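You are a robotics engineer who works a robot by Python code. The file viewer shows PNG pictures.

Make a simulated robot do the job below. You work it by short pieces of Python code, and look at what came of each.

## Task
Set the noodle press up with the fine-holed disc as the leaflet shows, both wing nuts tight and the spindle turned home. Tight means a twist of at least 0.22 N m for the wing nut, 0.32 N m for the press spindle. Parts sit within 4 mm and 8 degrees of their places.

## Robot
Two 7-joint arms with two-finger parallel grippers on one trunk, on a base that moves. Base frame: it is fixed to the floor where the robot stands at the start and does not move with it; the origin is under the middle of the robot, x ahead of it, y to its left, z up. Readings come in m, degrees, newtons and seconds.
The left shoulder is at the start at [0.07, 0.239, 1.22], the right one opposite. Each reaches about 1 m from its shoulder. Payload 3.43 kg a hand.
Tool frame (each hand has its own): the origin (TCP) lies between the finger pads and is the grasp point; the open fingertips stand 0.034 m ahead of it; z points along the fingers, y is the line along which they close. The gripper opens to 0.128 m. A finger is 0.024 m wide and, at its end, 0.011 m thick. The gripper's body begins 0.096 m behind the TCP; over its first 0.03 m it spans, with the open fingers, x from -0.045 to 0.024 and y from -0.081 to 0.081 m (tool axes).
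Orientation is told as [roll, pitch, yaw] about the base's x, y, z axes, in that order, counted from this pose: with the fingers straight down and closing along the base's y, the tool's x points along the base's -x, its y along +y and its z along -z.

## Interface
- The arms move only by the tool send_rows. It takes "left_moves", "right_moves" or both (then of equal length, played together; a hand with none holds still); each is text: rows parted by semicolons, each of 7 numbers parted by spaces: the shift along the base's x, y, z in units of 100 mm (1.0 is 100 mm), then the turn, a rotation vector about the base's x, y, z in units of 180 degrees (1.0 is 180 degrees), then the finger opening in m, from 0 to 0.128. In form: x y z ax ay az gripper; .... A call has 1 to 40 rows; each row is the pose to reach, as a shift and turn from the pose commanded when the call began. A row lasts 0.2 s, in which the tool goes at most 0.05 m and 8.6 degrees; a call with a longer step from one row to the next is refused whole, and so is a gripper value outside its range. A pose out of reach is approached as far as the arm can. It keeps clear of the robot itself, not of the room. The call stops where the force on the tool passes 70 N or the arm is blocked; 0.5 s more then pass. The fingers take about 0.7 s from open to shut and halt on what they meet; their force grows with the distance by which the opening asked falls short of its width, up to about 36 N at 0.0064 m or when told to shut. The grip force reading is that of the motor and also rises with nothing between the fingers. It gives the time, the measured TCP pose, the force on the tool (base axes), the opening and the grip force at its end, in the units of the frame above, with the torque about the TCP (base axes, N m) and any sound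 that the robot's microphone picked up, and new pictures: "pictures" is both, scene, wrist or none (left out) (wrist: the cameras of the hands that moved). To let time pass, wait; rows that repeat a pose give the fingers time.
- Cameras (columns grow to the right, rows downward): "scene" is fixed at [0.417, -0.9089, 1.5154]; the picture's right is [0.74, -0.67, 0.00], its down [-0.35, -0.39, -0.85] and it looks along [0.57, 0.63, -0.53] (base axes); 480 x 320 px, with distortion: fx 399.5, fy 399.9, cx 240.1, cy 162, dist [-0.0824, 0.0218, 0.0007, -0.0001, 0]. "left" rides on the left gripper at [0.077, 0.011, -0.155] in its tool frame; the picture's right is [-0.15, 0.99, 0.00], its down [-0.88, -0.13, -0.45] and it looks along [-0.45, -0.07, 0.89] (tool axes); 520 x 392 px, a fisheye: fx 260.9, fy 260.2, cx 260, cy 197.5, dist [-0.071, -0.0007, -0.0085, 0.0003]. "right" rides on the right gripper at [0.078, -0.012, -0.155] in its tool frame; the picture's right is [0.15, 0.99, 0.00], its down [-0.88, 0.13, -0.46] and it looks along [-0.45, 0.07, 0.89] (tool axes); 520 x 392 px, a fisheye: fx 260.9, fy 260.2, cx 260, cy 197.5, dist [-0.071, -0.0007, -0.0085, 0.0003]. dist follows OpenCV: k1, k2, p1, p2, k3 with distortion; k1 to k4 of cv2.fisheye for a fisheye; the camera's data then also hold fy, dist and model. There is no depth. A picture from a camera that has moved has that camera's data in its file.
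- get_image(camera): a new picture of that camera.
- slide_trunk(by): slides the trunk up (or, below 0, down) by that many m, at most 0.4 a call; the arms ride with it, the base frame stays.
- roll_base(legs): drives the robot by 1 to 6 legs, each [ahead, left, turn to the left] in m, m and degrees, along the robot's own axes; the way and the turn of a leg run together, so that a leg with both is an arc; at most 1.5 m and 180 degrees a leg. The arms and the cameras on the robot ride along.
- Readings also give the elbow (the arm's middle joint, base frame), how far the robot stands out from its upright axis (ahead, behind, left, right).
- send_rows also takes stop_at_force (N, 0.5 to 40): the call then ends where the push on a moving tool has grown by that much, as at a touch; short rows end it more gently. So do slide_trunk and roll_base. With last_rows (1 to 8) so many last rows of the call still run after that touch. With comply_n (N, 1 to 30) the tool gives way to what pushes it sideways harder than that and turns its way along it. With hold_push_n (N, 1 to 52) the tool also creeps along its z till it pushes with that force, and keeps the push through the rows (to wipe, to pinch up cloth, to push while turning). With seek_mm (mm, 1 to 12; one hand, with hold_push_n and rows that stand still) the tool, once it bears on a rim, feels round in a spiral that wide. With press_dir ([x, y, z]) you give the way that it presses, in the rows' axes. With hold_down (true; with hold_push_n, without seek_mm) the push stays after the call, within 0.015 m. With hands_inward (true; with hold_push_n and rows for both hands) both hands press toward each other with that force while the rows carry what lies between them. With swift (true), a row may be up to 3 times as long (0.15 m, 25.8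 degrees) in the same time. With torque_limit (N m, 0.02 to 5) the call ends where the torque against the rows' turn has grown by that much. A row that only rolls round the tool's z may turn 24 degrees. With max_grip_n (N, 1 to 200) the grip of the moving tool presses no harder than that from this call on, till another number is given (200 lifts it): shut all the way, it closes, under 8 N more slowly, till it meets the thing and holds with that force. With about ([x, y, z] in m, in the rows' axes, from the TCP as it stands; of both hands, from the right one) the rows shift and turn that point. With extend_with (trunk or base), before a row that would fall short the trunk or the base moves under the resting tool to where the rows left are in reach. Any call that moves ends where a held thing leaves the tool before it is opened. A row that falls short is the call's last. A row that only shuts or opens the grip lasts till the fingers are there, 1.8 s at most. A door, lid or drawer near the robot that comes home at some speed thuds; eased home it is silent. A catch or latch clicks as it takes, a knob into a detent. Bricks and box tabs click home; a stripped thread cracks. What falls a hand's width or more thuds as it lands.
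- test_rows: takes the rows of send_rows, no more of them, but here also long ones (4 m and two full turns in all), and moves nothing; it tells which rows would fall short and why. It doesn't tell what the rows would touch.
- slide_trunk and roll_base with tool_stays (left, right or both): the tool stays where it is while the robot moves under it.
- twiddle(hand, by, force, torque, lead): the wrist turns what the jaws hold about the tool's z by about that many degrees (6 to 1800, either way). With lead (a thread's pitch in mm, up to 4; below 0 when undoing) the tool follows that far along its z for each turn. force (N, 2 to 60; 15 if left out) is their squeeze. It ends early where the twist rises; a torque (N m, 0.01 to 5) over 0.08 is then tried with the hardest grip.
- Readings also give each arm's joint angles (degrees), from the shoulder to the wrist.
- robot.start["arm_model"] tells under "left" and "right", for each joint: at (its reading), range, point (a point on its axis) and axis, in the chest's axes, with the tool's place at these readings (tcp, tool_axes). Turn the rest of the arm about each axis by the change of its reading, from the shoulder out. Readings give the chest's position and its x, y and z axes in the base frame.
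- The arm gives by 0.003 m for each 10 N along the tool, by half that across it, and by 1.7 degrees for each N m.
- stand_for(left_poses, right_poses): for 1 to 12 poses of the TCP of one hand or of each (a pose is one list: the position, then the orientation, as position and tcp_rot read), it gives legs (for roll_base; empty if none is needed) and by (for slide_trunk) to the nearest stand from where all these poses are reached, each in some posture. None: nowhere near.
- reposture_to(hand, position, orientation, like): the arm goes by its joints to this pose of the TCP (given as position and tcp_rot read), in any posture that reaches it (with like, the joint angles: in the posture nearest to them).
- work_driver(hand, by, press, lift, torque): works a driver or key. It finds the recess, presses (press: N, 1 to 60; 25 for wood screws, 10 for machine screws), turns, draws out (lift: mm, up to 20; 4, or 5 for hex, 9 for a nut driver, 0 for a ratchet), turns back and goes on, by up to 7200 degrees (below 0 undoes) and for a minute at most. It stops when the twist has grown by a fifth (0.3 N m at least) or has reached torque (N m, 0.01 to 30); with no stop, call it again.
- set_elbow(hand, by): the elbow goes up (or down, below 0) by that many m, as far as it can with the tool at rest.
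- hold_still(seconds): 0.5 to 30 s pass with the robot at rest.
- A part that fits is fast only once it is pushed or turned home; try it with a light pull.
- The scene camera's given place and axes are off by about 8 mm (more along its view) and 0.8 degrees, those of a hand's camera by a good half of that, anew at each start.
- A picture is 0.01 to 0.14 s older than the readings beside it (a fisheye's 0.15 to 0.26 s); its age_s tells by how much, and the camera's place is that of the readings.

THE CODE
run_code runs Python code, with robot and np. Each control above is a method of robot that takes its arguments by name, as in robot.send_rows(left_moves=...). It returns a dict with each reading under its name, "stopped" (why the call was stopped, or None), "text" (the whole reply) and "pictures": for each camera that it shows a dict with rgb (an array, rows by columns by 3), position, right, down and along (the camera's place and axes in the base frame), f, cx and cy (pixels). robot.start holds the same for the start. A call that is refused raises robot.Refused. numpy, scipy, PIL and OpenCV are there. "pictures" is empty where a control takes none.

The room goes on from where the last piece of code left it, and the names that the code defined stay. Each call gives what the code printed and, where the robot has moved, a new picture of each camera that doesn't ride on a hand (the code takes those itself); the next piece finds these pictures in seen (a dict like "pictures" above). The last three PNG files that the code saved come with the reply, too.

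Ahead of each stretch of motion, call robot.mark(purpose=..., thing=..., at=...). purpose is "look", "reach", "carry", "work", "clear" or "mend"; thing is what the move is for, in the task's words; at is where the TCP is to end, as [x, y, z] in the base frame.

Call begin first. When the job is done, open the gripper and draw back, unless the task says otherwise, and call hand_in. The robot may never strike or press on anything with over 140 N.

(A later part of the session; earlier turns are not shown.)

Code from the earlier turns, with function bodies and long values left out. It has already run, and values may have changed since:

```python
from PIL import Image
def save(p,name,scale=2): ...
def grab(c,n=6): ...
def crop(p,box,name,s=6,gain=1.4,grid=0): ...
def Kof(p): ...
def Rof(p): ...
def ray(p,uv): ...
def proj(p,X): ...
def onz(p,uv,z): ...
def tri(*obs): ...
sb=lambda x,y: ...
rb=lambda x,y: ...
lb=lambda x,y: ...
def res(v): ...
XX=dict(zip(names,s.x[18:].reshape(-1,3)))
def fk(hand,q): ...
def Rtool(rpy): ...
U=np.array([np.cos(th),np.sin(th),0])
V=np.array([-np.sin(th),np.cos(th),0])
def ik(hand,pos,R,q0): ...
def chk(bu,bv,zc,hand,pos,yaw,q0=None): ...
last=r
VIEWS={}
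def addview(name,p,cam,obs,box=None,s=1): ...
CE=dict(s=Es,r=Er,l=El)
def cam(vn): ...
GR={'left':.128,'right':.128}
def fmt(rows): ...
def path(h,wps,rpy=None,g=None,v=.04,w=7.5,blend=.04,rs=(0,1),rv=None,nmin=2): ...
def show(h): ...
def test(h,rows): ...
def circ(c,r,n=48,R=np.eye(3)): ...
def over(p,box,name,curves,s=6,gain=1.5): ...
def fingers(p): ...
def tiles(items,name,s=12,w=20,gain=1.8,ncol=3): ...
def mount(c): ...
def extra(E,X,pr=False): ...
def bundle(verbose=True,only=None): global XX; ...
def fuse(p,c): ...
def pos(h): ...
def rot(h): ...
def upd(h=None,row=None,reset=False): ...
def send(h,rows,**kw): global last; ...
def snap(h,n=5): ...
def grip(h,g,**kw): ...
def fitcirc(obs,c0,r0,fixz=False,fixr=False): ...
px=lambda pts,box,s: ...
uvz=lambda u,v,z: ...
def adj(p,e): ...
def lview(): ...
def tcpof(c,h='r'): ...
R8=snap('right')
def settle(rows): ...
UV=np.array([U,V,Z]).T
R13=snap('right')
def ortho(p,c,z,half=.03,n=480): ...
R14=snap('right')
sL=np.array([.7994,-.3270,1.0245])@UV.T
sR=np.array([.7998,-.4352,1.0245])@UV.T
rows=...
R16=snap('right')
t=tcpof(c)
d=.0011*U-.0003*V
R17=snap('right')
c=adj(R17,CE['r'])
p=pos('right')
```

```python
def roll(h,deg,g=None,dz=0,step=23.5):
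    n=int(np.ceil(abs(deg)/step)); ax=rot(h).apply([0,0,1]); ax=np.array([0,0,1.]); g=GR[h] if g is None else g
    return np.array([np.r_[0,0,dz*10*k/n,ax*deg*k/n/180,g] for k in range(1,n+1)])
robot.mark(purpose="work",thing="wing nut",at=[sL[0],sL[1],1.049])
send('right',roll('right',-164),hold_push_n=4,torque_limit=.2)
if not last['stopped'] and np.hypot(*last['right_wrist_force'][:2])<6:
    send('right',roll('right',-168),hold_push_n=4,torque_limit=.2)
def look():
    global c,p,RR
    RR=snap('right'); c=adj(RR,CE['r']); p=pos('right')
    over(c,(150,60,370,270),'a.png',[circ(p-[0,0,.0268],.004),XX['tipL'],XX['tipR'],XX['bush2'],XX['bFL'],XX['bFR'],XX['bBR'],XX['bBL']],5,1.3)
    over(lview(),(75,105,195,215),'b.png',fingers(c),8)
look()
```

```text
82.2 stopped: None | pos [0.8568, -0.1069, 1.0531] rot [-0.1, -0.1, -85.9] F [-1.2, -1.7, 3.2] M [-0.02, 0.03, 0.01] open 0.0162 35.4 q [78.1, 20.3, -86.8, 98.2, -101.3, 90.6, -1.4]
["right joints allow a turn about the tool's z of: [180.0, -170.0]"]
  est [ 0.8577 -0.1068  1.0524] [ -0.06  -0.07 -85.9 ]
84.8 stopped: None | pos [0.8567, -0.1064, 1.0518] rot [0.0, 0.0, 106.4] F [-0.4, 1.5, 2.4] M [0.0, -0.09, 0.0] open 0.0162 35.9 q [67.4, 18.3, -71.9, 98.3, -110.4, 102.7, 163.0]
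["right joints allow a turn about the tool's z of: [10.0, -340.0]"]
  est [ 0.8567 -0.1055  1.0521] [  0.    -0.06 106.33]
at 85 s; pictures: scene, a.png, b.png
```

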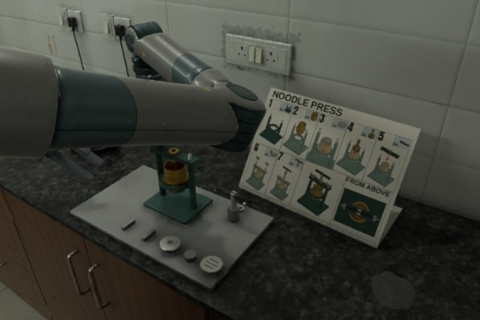

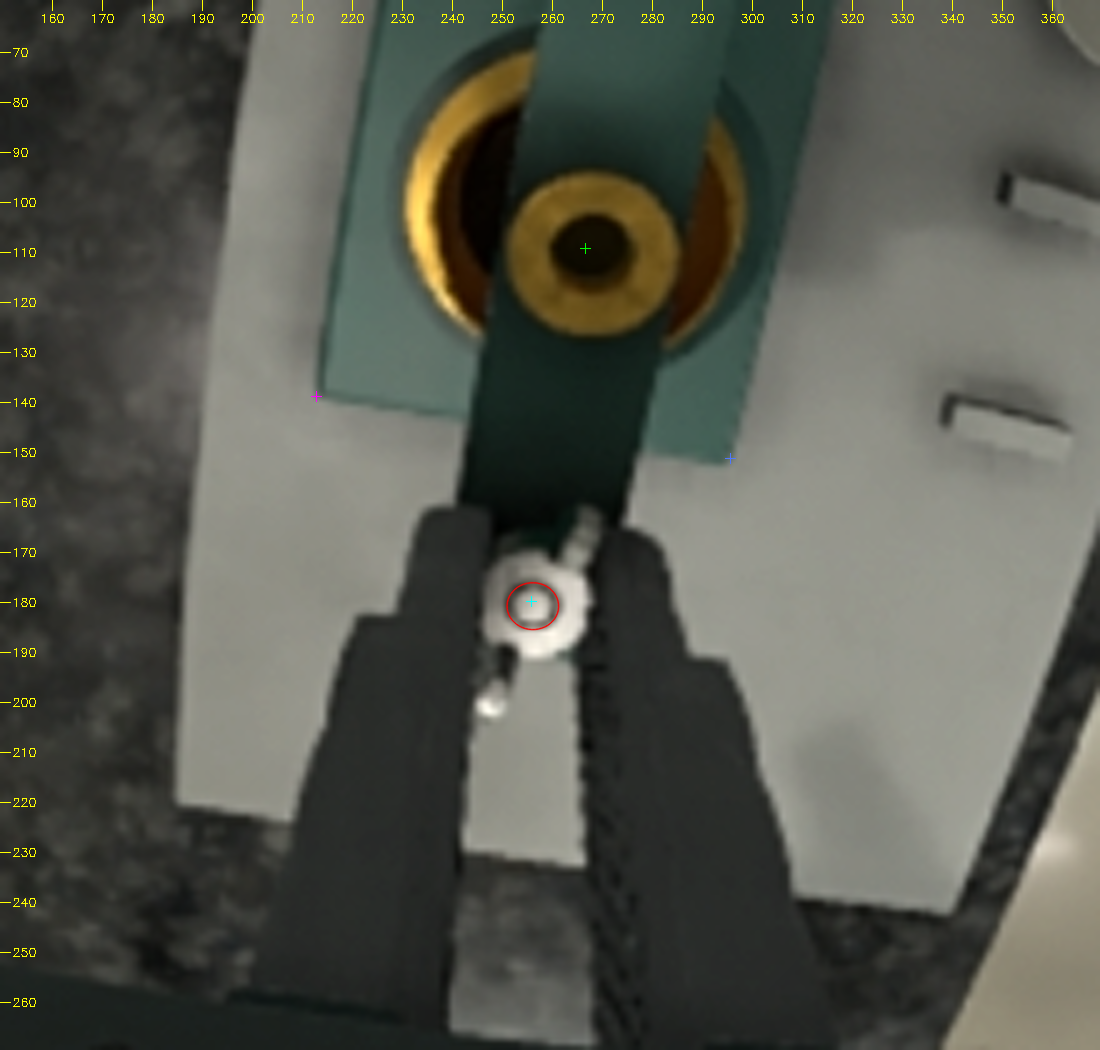

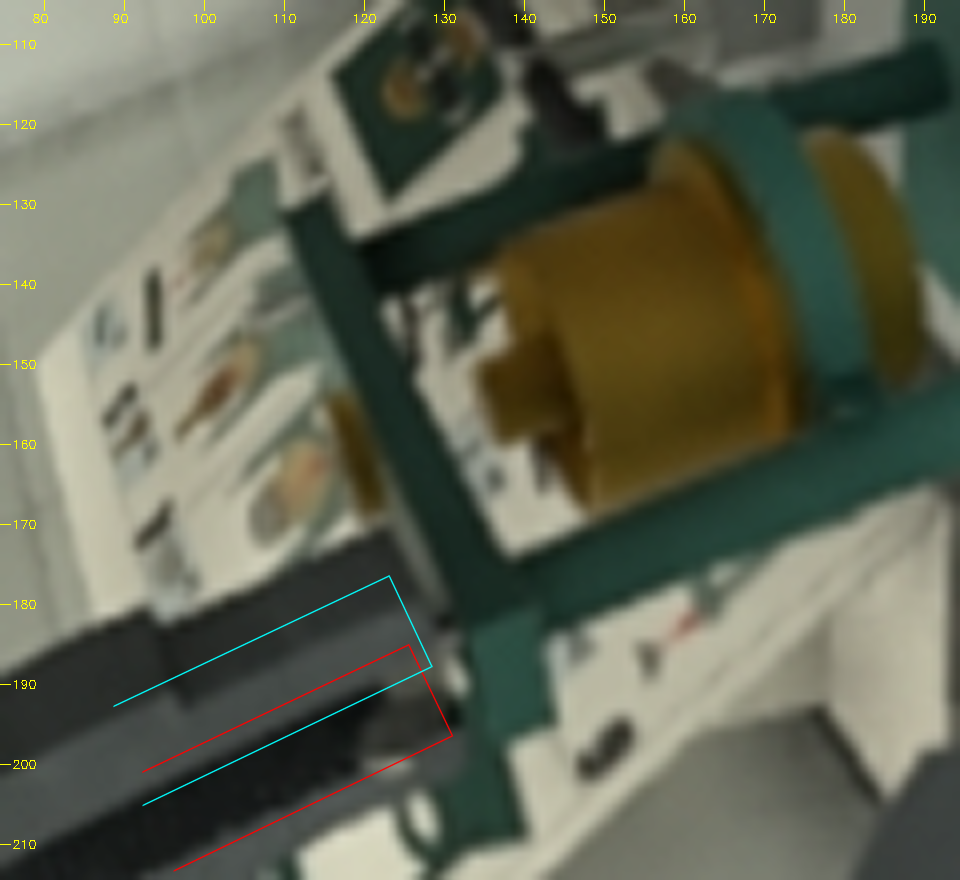

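```python
def back(h,deg,gopen,dz=0,dxy=(0,0)):
    rows=roll(h,deg-6,gopen); e=rows[-1].copy(); e[5]=deg/180; e[2]=dz*10; e[:2]=np.array(dxy)*10
    f=e.copy(); f[6]=0
    return np.vstack([[0,0,0,0,0,0,gopen],rows,e,f])
print(last['right_elbow'])
rows=back('right',335,.044,.0012); test('right',rows)
send('right',rows); print(last['right_elbow'])
RA=snap('right')
if last['right_opening']<.02:
    send('right',roll('right',-338),hold_push_n=3,torque_limit=.2); print(last['right_elbow'])
look(); tiles([(RA,(256,180)),(RR,(256,180))],'c.png',w=28,s=10,gain=1.2,ncol=2)
```

```text
[0.8193, -0.4386, 1.2257]
every row is in reach
89.1 stopped: None | pos [0.8569, -0.1062, 1.0522] rot [0.1, 0.3, 81.1] F [-0.5, -1.6, -1.1] M [0.01, -0.03, 0.01] open 0.0164 35.5 q [83.8, 19.9, -94.9, 97.9, -96.9, 84.2, -167.2]
["right joints allow a turn about the tool's z of: [350.0, 0.0]"]
  est [ 0.8572 -0.1055  1.0525] [ 0.04  0.14 81.2 ]
[0.8433, -0.4412, 1.3297]
93.8 stopped: None | pos [0.8567, -0.1052, 1.0496] rot [0.3, 0.2, 102.9] F [2.4, 1.5, 2.6] M [0.06, -0.04, 0.02] open 0.0164 35.5 q [65.4, 17.6, -69.2, 98.1, -112.3, 105.1, 165.6]
["right joints allow a turn about the tool's z of: [10.0, -340.0]"]
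  est [ 0.8566 -0.1058  1.0498] [  0.23   0.25 102.86]
[0.8158, -0.434, 1.2138]
at 94 s; pictures: scene, a.png, b.png, c.png
```

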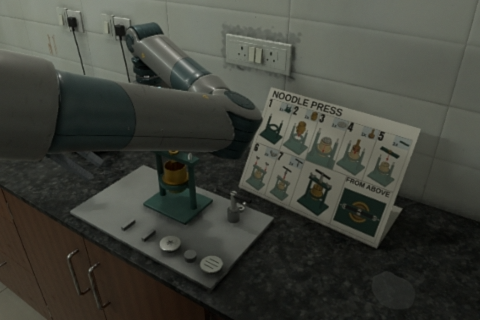

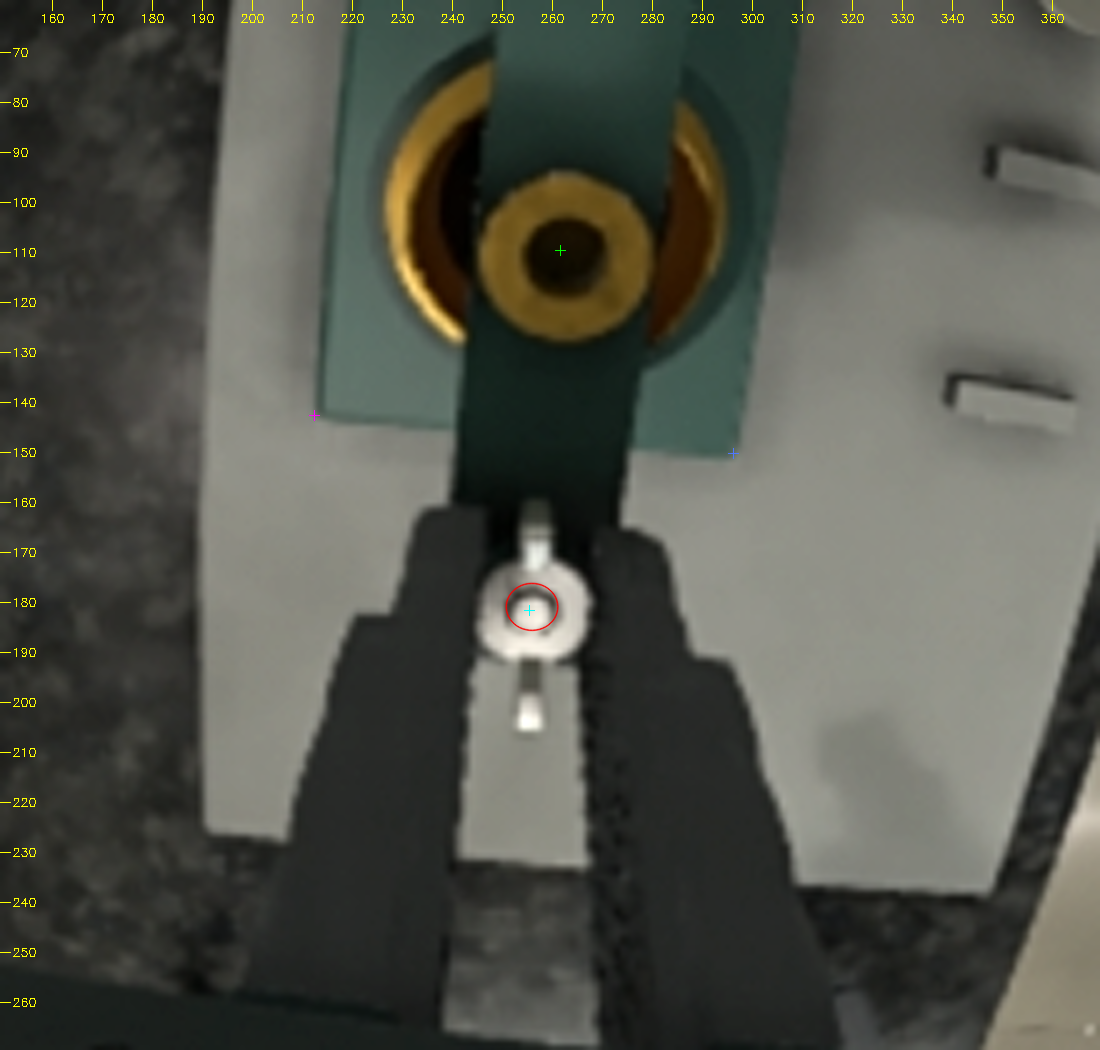

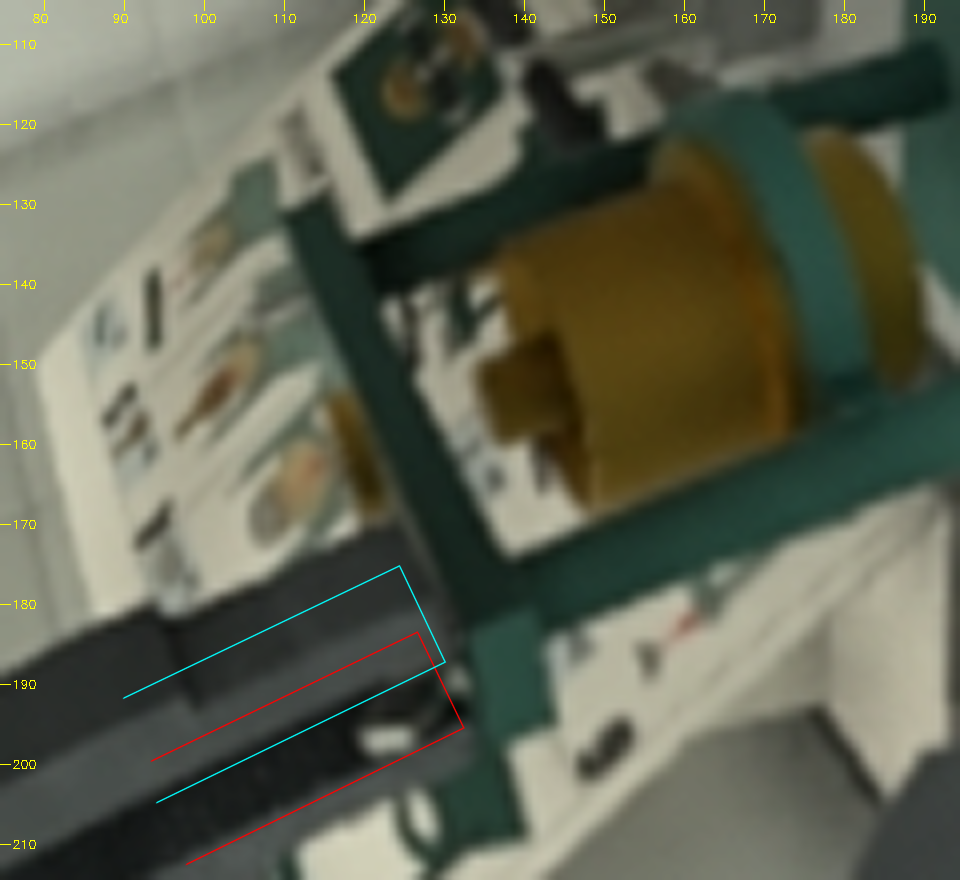

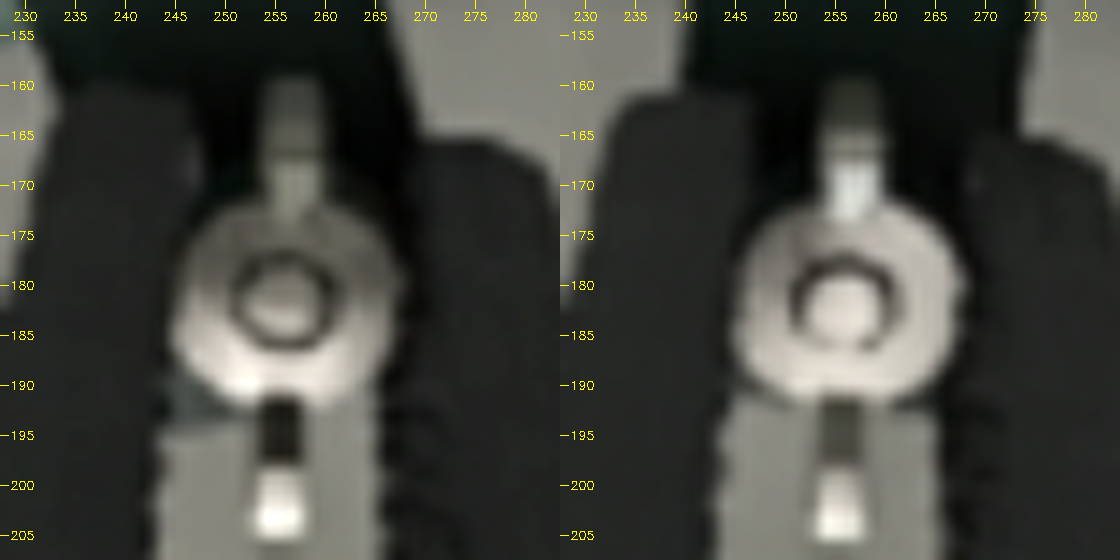

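```python
send('right',back('right',203,.044,.0026),max_grip_n=26)
RA=snap('right'); LA=lview()
if last['right_opening']<.02:
    send('right',roll('right',-203,step=15),hold_push_n=3,torque_limit=.2)
RR=snap('right')
tiles([(RA,(256,180)),(RR,(256,180)),(LA,(125,188)),(lview(),(125,188))],'c.png',w=28,s=10,gain=1.3,ncol=2)
```

```text
98.5 stopped: None | pos [0.857, -0.1066, 1.0525] rot [-0.1, 0.2, -53.8] F [1.7, 0.5, 0.2] M [-0.02, 0.0, 0.04] open 0.0161 20.6 q [79.7, 20.5, -89.0, 98.4, -100.0, 88.5, -33.1]
["right joints allow a turn about the tool's z of: [210.0, -140.0]"]
  est [ 0.8569 -0.1062  1.0522] [  0.1    0.23 -53.93]
102.0 stopped: None | pos [0.8576, -0.107, 1.0507] rot [-0.1, -0.1, 103.0] F [3.3, 1.7, 2.3] M [0.03, -0.01, 0.02] open 0.016 20.0 q [67.3, 18.3, -71.8, 98.4, -110.5, 102.8, 166.4]
["right joints allow a turn about the tool's z of: [10.0, -340.0]"]
  est [ 0.8575 -0.1067  1.051 ] [ -0.12  -0.01 102.97]
at 102 s; pictures: scene, c.png
```

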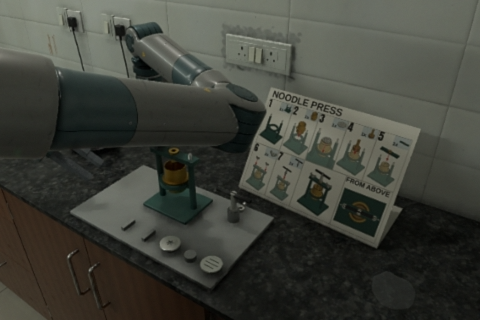

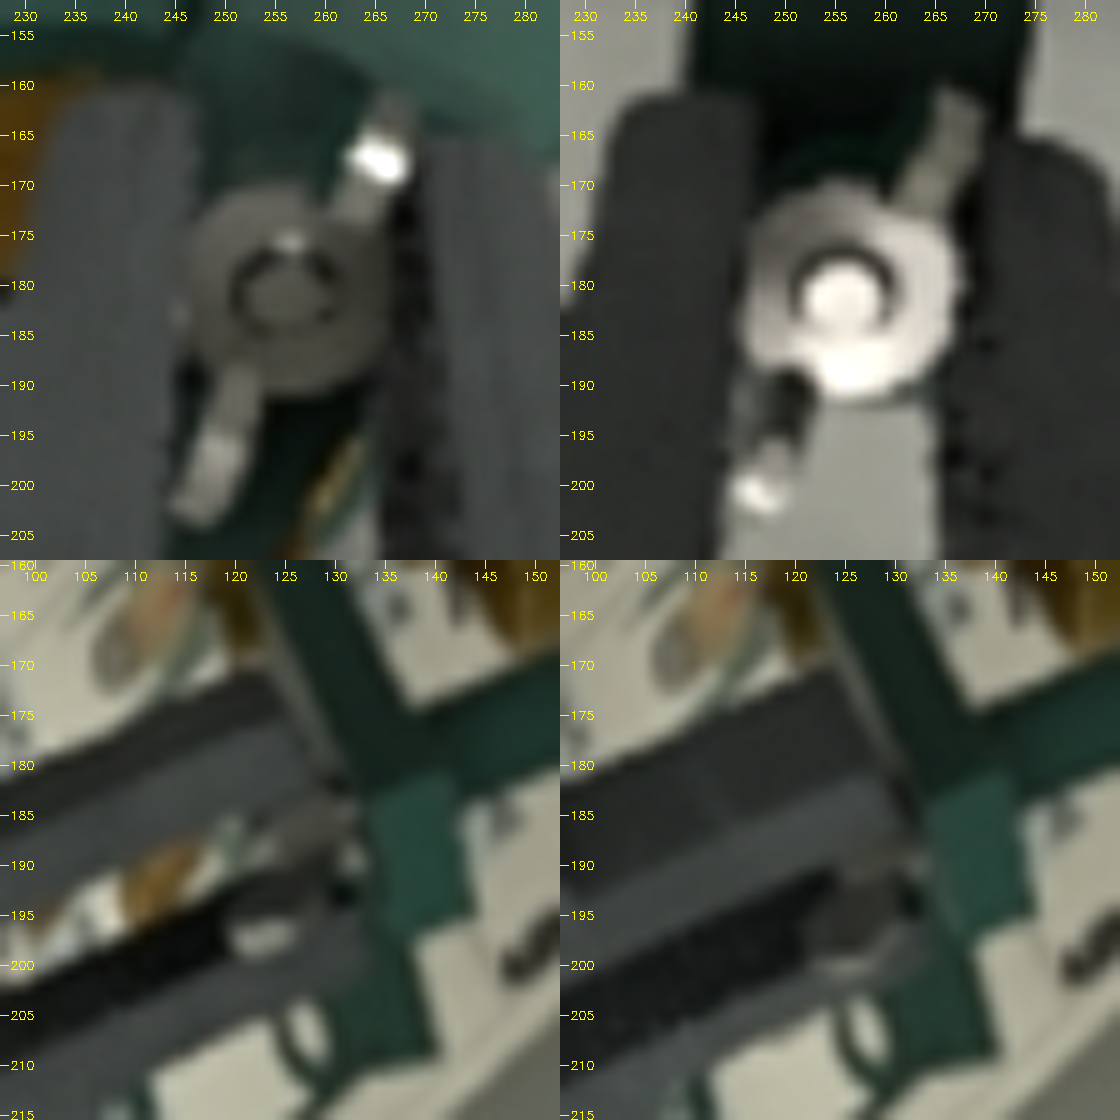

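```python
send('right',back('right',338,.044,.001,(.0002,.0001)),max_grip_n=30)
RA=snap('right'); LA=lview()
if last['right_opening']<.02:
    send('right',roll('right',-338,step=12),hold_push_n=3,torque_limit=.2)
RR=snap('right')
tiles([(RA,(256,180)),(RR,(256,180)),(LA,(125,188)),(lview(),(125,188))],'c.png',w=28,s=10,gain=1.3,ncol=2)
```

```text
107.2 stopped: None | pos [0.8578, -0.1073, 1.0509] rot [0.1, 0.4, 81.0] F [-0.2, -1.1, 0.2] M [0.03, 0.01, -0.03] open 0.0167 25.7 q [83.8, 20.0, -94.8, 98.0, -96.8, 84.2, -167.2]
["right joints allow a turn about the tool's z of: [350.0, 0.0]"]
  est [ 0.8572 -0.1066  1.0517] [ 0.    0.17 80.98]
113.6 stopped: None | pos [0.8566, -0.1066, 1.0501] rot [0.1, 0.3, 102.8] F [0.1, -1.1, 2.8] M [0.04, -0.03, 0.04] open 0.0167 25.8 q [65.6, 17.6, -69.4, 98.1, -112.2, 105.0, 165.7]
["right joints allow a turn about the tool's z of: [10.0, -340.0]"]
  est [ 0.8567 -0.1065  1.0501] [  0.08   0.23 102.81]
at 114 s; pictures: scene, c.png
```

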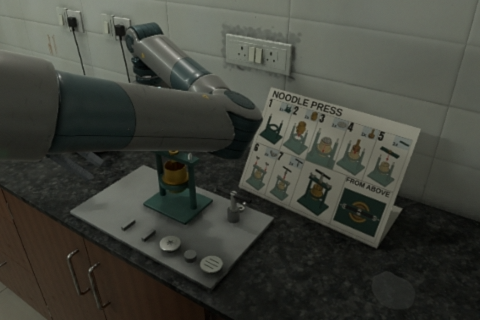

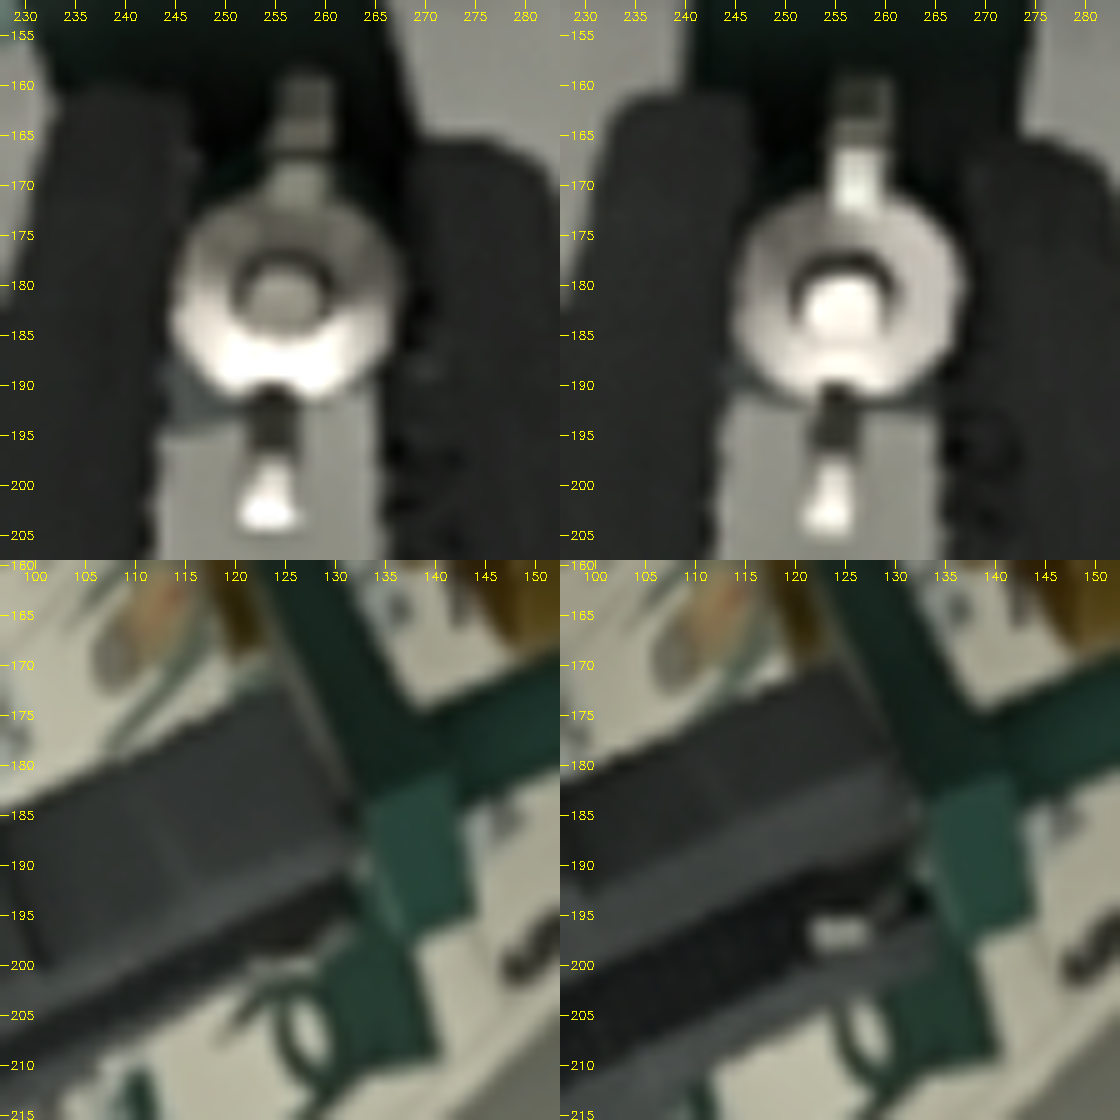

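```python
def stroke(deg,z,gopen=.044,step=12,lim=.2,grip_n=30,wmax=.02):
    global RA,LA
    send('right',back('right',deg,gopen,z-(pos('right')[2]-.0008)),max_grip_n=grip_n)
    RA=snap('right',2); LA=lview()
    if last['right_opening']>wmax: print('bad grip'); return False
    send('right',roll('right',-deg,step=step),hold_push_n=3,torque_limit=lim)
    return not last['stopped']
for dg in (200,338):
    if not stroke(dg,1.0502): break
RR=snap('right')
tiles([(RA,(256,180)),(RR,(256,180)),(LA,(125,188)),(lview(),(125,188))],'c.png',w=28,s=10,gain=1.3,ncol=2)
```

```text
117.9 stopped: None | pos [0.8567, -0.1065, 1.0499] rot [-0.2, 0.0, -56.7] F [-1.9, 0.4, -0.1] M [0.04, -0.01, 0.02] open 0.016 28.3 q [79.3, 20.3, -88.9, 97.9, -100.2, 88.7, -30.4]
["right joints allow a turn about the tool's z of: [210.0, -140.0]"]
  est [ 0.8567 -0.1062  1.0504] [ -0.06   0.15 -56.96]
121.9 stopped: None | pos [0.8571, -0.1069, 1.0485] rot [0.2, 0.2, 102.8] F [-2.1, 0.2, 2.8] M [0.05, -0.04, 0.03] open 0.0156 27.9 q [66.9, 18.1, -71.6, 97.8, -110.7, 103.0, 166.0]
["right joints allow a turn about the tool's z of: [10.0, -340.0]"]
  est [ 0.8574 -0.1065  1.049 ] [  0.19   0.17 102.84]
127.3 stopped: None | pos [0.8571, -0.1067, 1.049] rot [0.2, 0.4, 81.2] F [-2.1, 0.8, 0.1] M [-0.04, 0.11, -0.01] open 0.0169 25.5 q [83.7, 20.0, -95.1, 97.9, -96.9, 83.8, -167.4]
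["right joints allow a turn about the tool's z of: [350.0, 0.0]"]
  est [ 0.8571 -0.1066  1.0501] [ 0.21  0.28 80.99]
129.4 stopped: stopped in row 6 (right hand): the torque grew by the amount asked; the commanded pose is now the measured one | pos [0.8575, -0.1067, 1.0484] rot [0.0, 0.2, 24.8] F [0.6, 0.7, 1.0] M [0.02, 0.02, -0.22] open 0.0158 35.1 q [81.7, 20.2, -92.3, 98.0, -98.5, 85.9, -111.3]
["right joints allow a turn about the tool's z of: [290.0, -60.0]", 'stopped in row 6 (right hand): the torque grew by the amount asked; the commanded pose is now the measured one']
  est [ 0.8571 -0.1059  1.0491] [ 0.04  0.2  24.74]
at 129 s; pictures: scene, c.png
```

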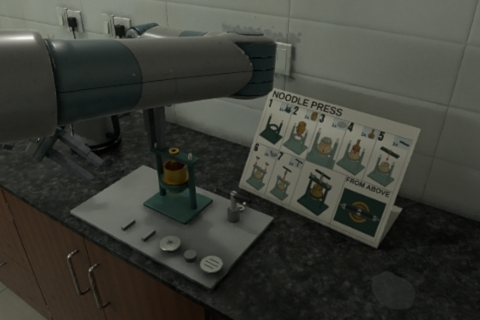

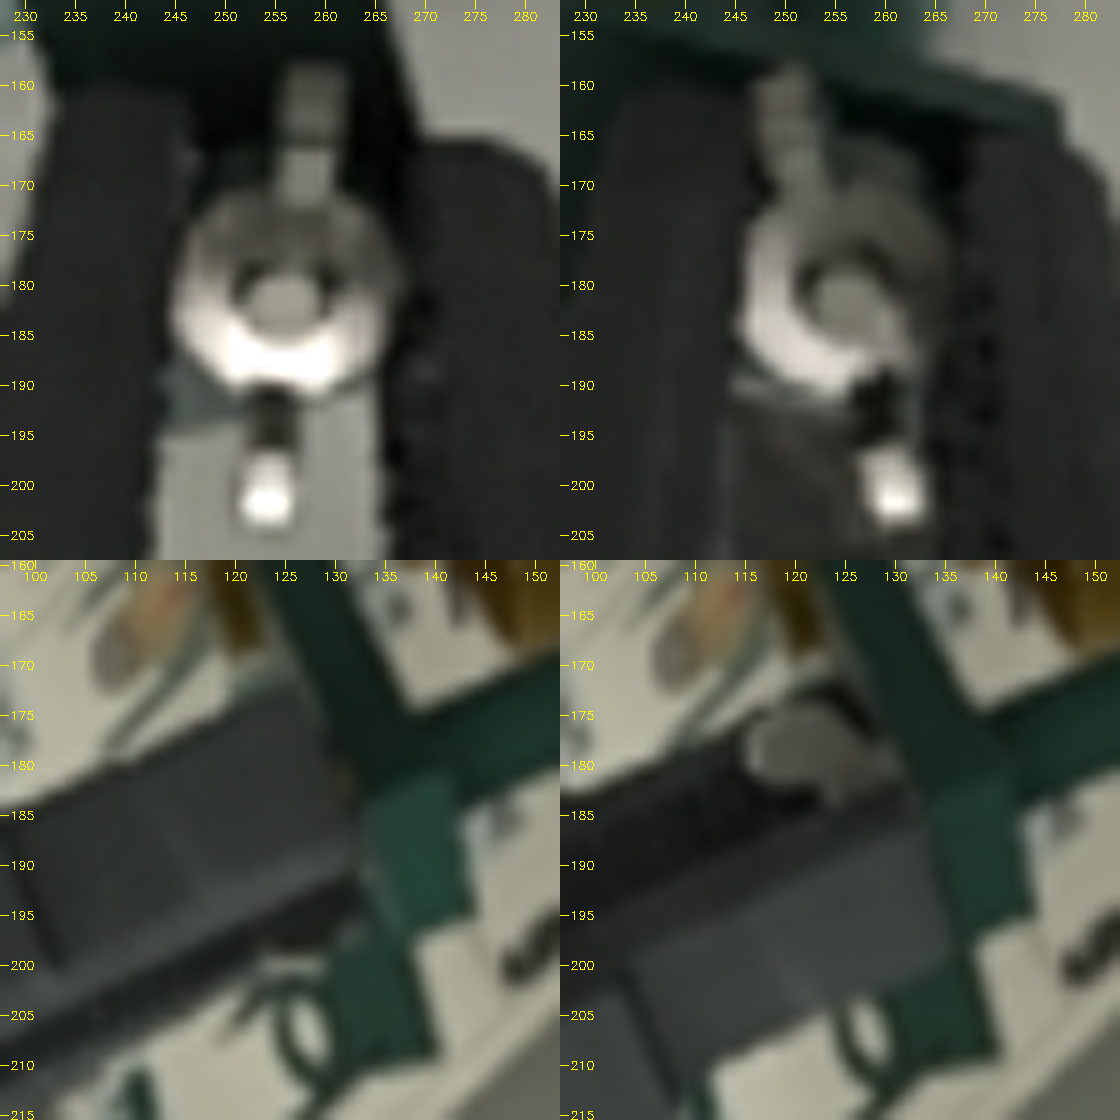

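```python
def wing(p,c0,name=None):
    return ortho(adj(p,CE['r']),c0,1.029,.03,400)
W=[wing(RR,XX['tipL'])]
send('right',settle(roll('right',-8,step=2)),torque_limit=.6,max_grip_n=200)
RR=snap('right'); W.append(wing(RR,XX['tipL']))
Image.fromarray(np.hstack(W)).save('c.png')
```

```text
130.9 stopped: None | pos [0.8574, -0.1069, 1.0484] rot [0.1, 0.4, 18.0] F [-1.0, 1.7, 0.0] M [0.06, 0.01, 0.26] open 0.0158 34.8 q [81.4, 20.3, -91.9, 97.9, -98.5, 86.2, -104.7]
["right joints allow a turn about the tool's z of: [280.0, -60.0]"]
  est [ 0.8574 -0.1061  1.0489] [ 0.08  0.29 17.33]
at 131 s; pictures: scene, c.png
```

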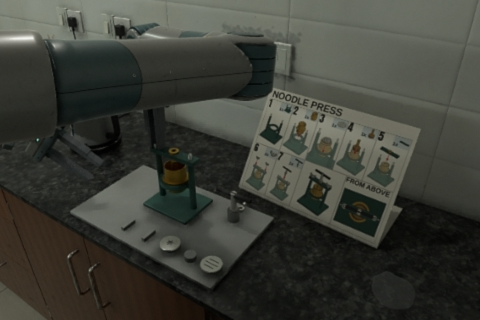

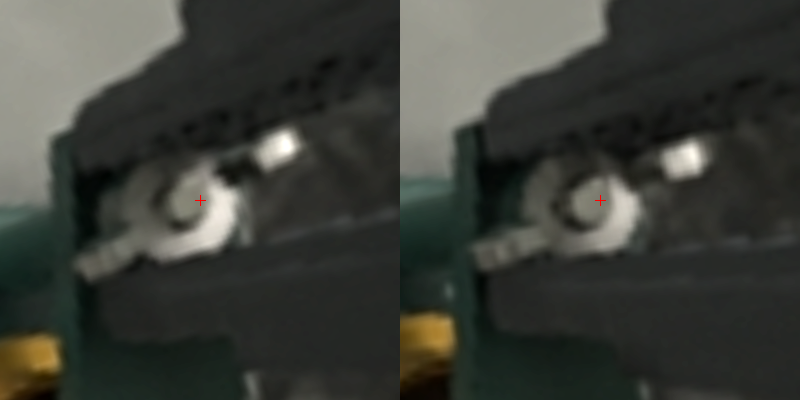

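```python
send('right',settle(roll('right',-8,step=2)))
RR=snap('right'); W.append(wing(RR,XX['tipL']))
Image.fromarray(np.hstack(W)).save('c.png')
```

```text
132.1 stopped: None | pos [0.8573, -0.1069, 1.0484] rot [0.0, 0.3, 10.3] F [-2.0, -0.1, -0.1] M [-0.07, -0.06, 0.52] open 0.0159 34.7 q [81.1, 20.2, -91.6, 97.8, -98.7, 86.6, -97.2]
["right joints allow a turn about the tool's z of: [280.0, -70.0]"]
  est [ 0.8573 -0.1062  1.049 ] [0.04 0.29 9.67]
at 132 s; pictures: scene, c.png
```

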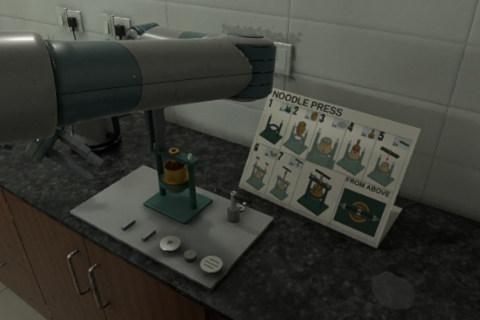

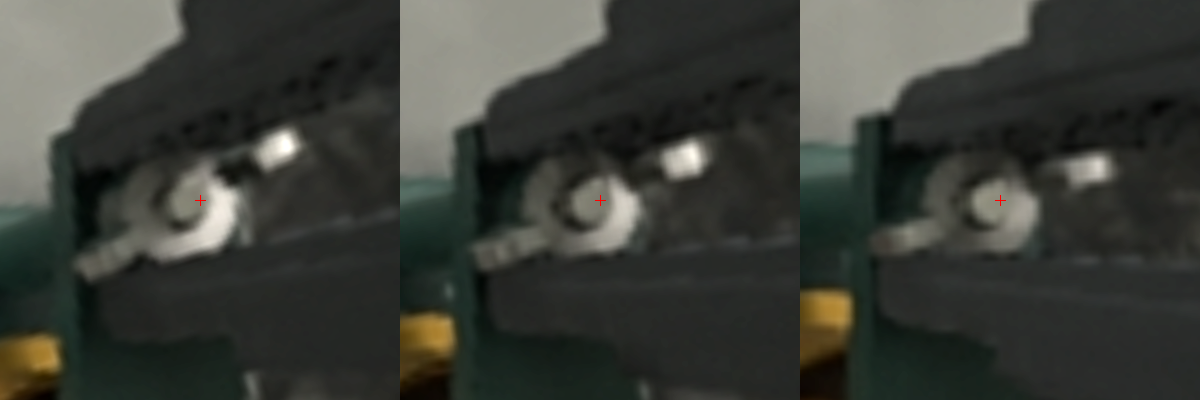

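```python
robot.mark(purpose="clear",thing="wing nut",at=[sL[0],sL[1],1.09])
grip('right',.034)
n=XX['nutR']; p=pos('right')
robot.mark(purpose="reach",thing="wing nut",at=[n[0],n[1],.8875])
rows=settle(path('right',[[p[0],p[1],1.10],[n[0],n[1],1.09],[n[0],n[1],.912]],[0,0,17],.034,v=.03,blend=.035,rs=(.15,.6)))
test('right',rows); send('right',rows)
R18=snap('right'); c=adj(R18,CE['r']); p=pos('right')
over(c,(205,120,305,220),'a.png',fingers(c)+[circ(np.r_[p[:2],n[2]],.009),circ(np.r_[p[:2],n[2]],.004)],9,1.3)
crop(R18,(0,0,520,300),'right.png',3,1.3,20)
crop(lview(),(75,75,245,215),'b.png',7)
```

```text
132.7 stopped: None | pos [0.8573, -0.1068, 1.0486] rot [-0.2, 0.4, 9.4] F [0.1, -1.0, 0.0] M [0.01, -0.02, 0.0] open 0.0337 0.0 q [81.1, 20.2, -91.5, 97.8, -98.7, 86.7, -96.2]
['left_mean force: [0.11, -0.01, -0.15]', 'right_mean force: [-0.54, -0.25, -0.39]', "right joints allow a turn about the tool's z of: [280.0, -70.0]"]
  est [ 0.8574 -0.1063  1.049 ] [-0.04  0.34  9.88]
every row is in reach
137.3 stopped: None | pos [0.983, -0.2898, 0.9111] rot [0.2, 0.1, 16.6] F [0.0, 0.4, -0.7] M [0.0, 0.01, 0.01] open 0.0337 0.2 q [71.0, 35.8, -93.8, 81.7, -103.6, 73.0, -133.0]
["right joints allow a turn about the tool's z of: [340.0, -40.0]"]
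  est [ 0.9814 -0.2899  0.9119] [ 0.03  0.   16.83]
at 137 s; pictures: scene, a.png, right.png, b.png
```

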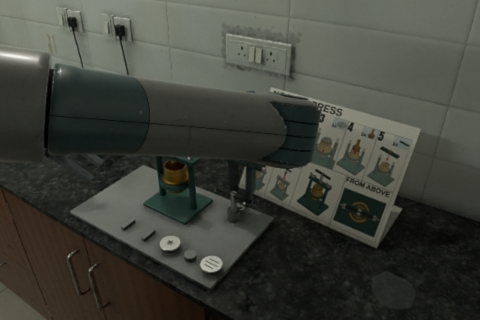

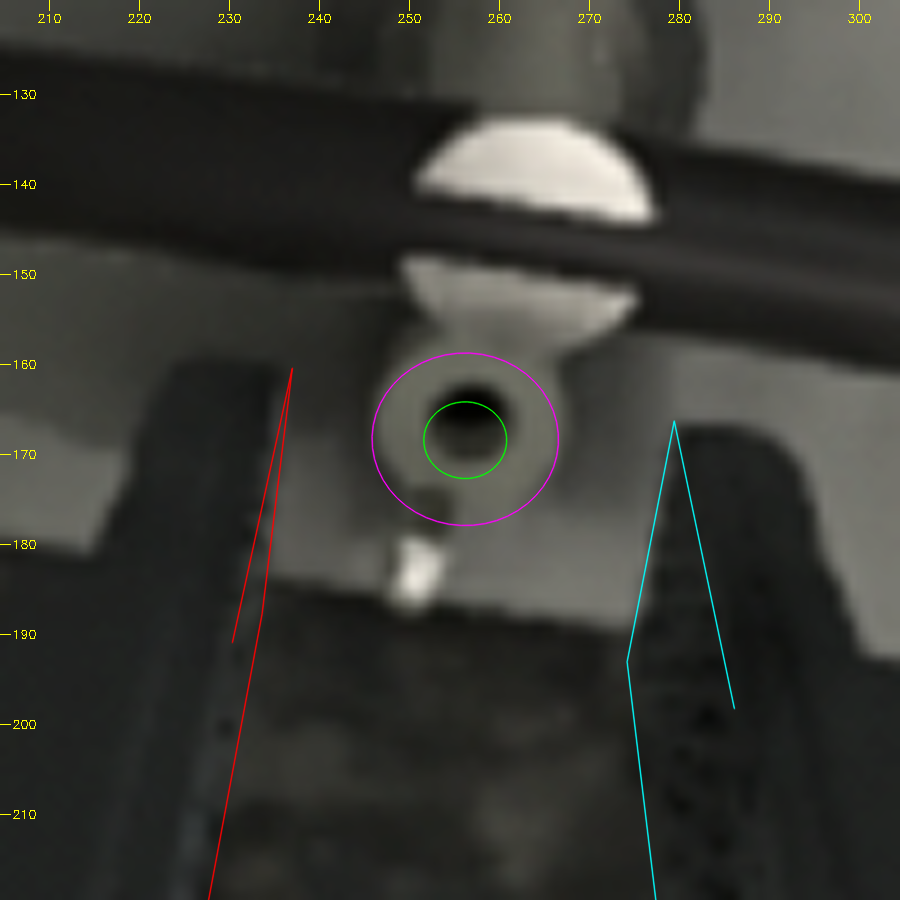

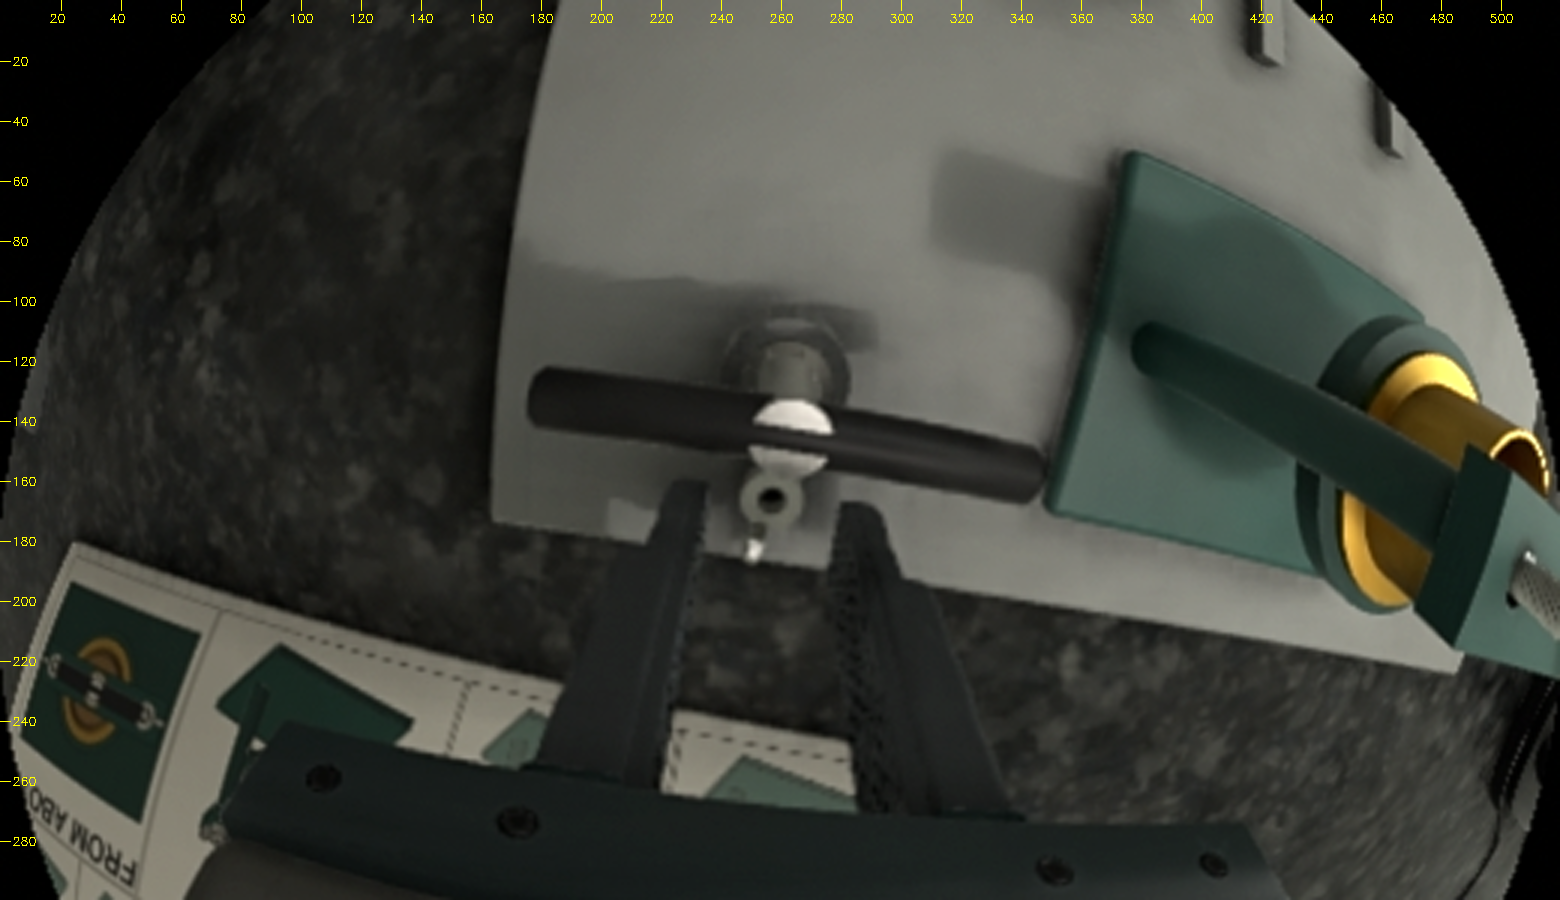

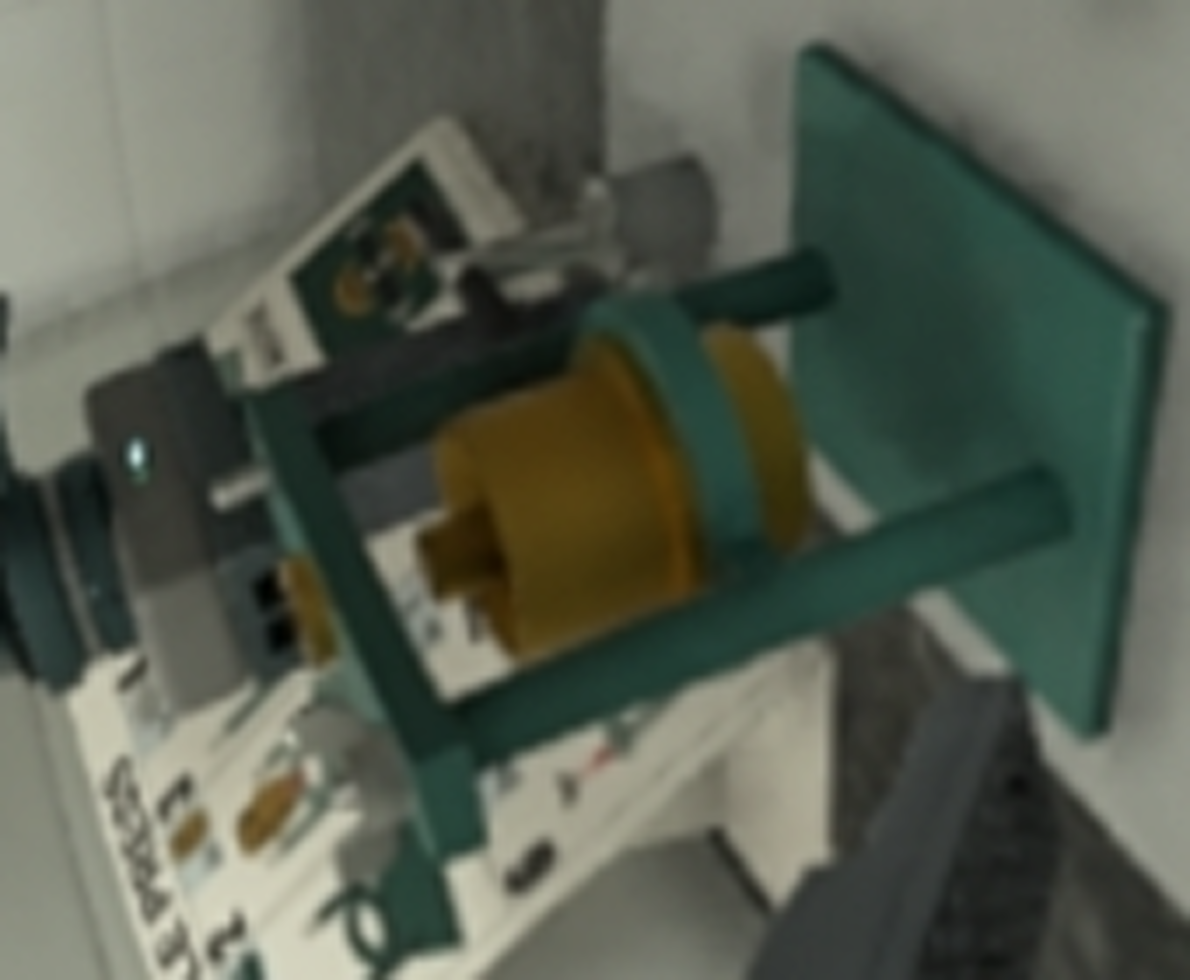

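```python
addview('R18',R18,'r',dict(spT=(790,439),tBR=(492,521),bFR=(1130,149),bBR=(1052,514)),(0,0),3)
addview('R18',R18,'r',dict(nutR=(469,422)),(205,120),9)
addview('R8',R8,'r',dict(spT=(776,583)),(190,100),6)
n=onz(c,px([(469,423)],(205,120),9),XX['nutR'][2]); print(n-p)
send('right',path('right',[[n[0],n[1],.90],[n[0],n[1],.8875]],[0,0,17],.028,v=.012))
grip('right',0,max_grip_n=200)
RA=snap('right')
if .014<last['right_opening']<.019:
    robot.mark(purpose="carry",thing="wing nut",at=[sR[0],sR[1],1.054])
    p=pos('right'); sR=XX['tipR']+[.0002,-.0004,0]
    rows=settle(path('right',[[p[0],p[1],1.10],[sR[0],sR[1],1.10],[sR[0],sR[1],1.069]],[0,0,72],v=.025,w=7,blend=.03,rs=(.45,1)))
    send('right',rows)
R19=snap('right'); c=adj(R19,CE['r']); p=pos('right')
over(c,(170,80,370,280),'a.png',[circ(p-[0,0,.0285],.004),XX['tipR'],XX['bush2'],XX['tipL'],XX['bFL'],XX['bFR'],XX['bBR'],XX['bBL']],5,1.4)
over(lview(),(65,105,155,185),'b.png',fingers(c)+[XX['tipR']],11)
tiles([(RA,(256,180)),(R19,(256,180))],'c.png',w=28,s=10,gain=1.3,ncol=2)
```

```text
[-0.0018 -0.0004 -0.0532]
138.4 stopped: None | pos [0.9794, -0.2896, 0.8876] rot [0.1, 0.2, 16.6] F [-0.9, 0.1, 0.4] M [0.0, -0.03, 0.0] open 0.0299 0.1 q [69.1, 34.9, -94.3, 79.9, -104.6, 71.1, -133.4]
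["right joints allow a turn about the tool's z of: [340.0, -40.0]"]
  est [ 0.9797 -0.2903  0.8875] [ 0.06  0.08 16.65]
138.9 stopped: None | pos [0.9794, -0.2899, 0.8875] rot [0.4, -0.3, 16.6] F [-0.4, 0.6, 0.6] M [-0.02, 0.01, 0.01] open 0.0159 35.8 q [69.0, 35.2, -94.2, 80.3, -104.9, 70.7, -133.2]
['left_mean force: [-0.19, 0.03, 0.12]', 'right_mean force: [-0.16, -0.17, 0.1]', "right joints allow a turn about the tool's z of: [340.0, -40.0]"]
  est [ 0.9796 -0.2902  0.8875] [ 0.24 -0.01 16.62]
143.4 stopped: None | pos [0.8866, -0.2111, 1.0691] rot [0.0, -0.3, 72.1] F [0.6, -0.6, -0.4] M [0.02, 0.01, 0.0] open 0.016 35.8 q [83.3, 33.9, -91.6, 105.2, -97.1, 86.0, -165.3]
["right joints allow a turn about the tool's z of: [340.0, 0.0]"]
  est [ 0.8863 -0.2104  1.0691] [ 0.01 -0.14 72.  ]
at 143 s; pictures: scene, a.png, b.png, c.png
```

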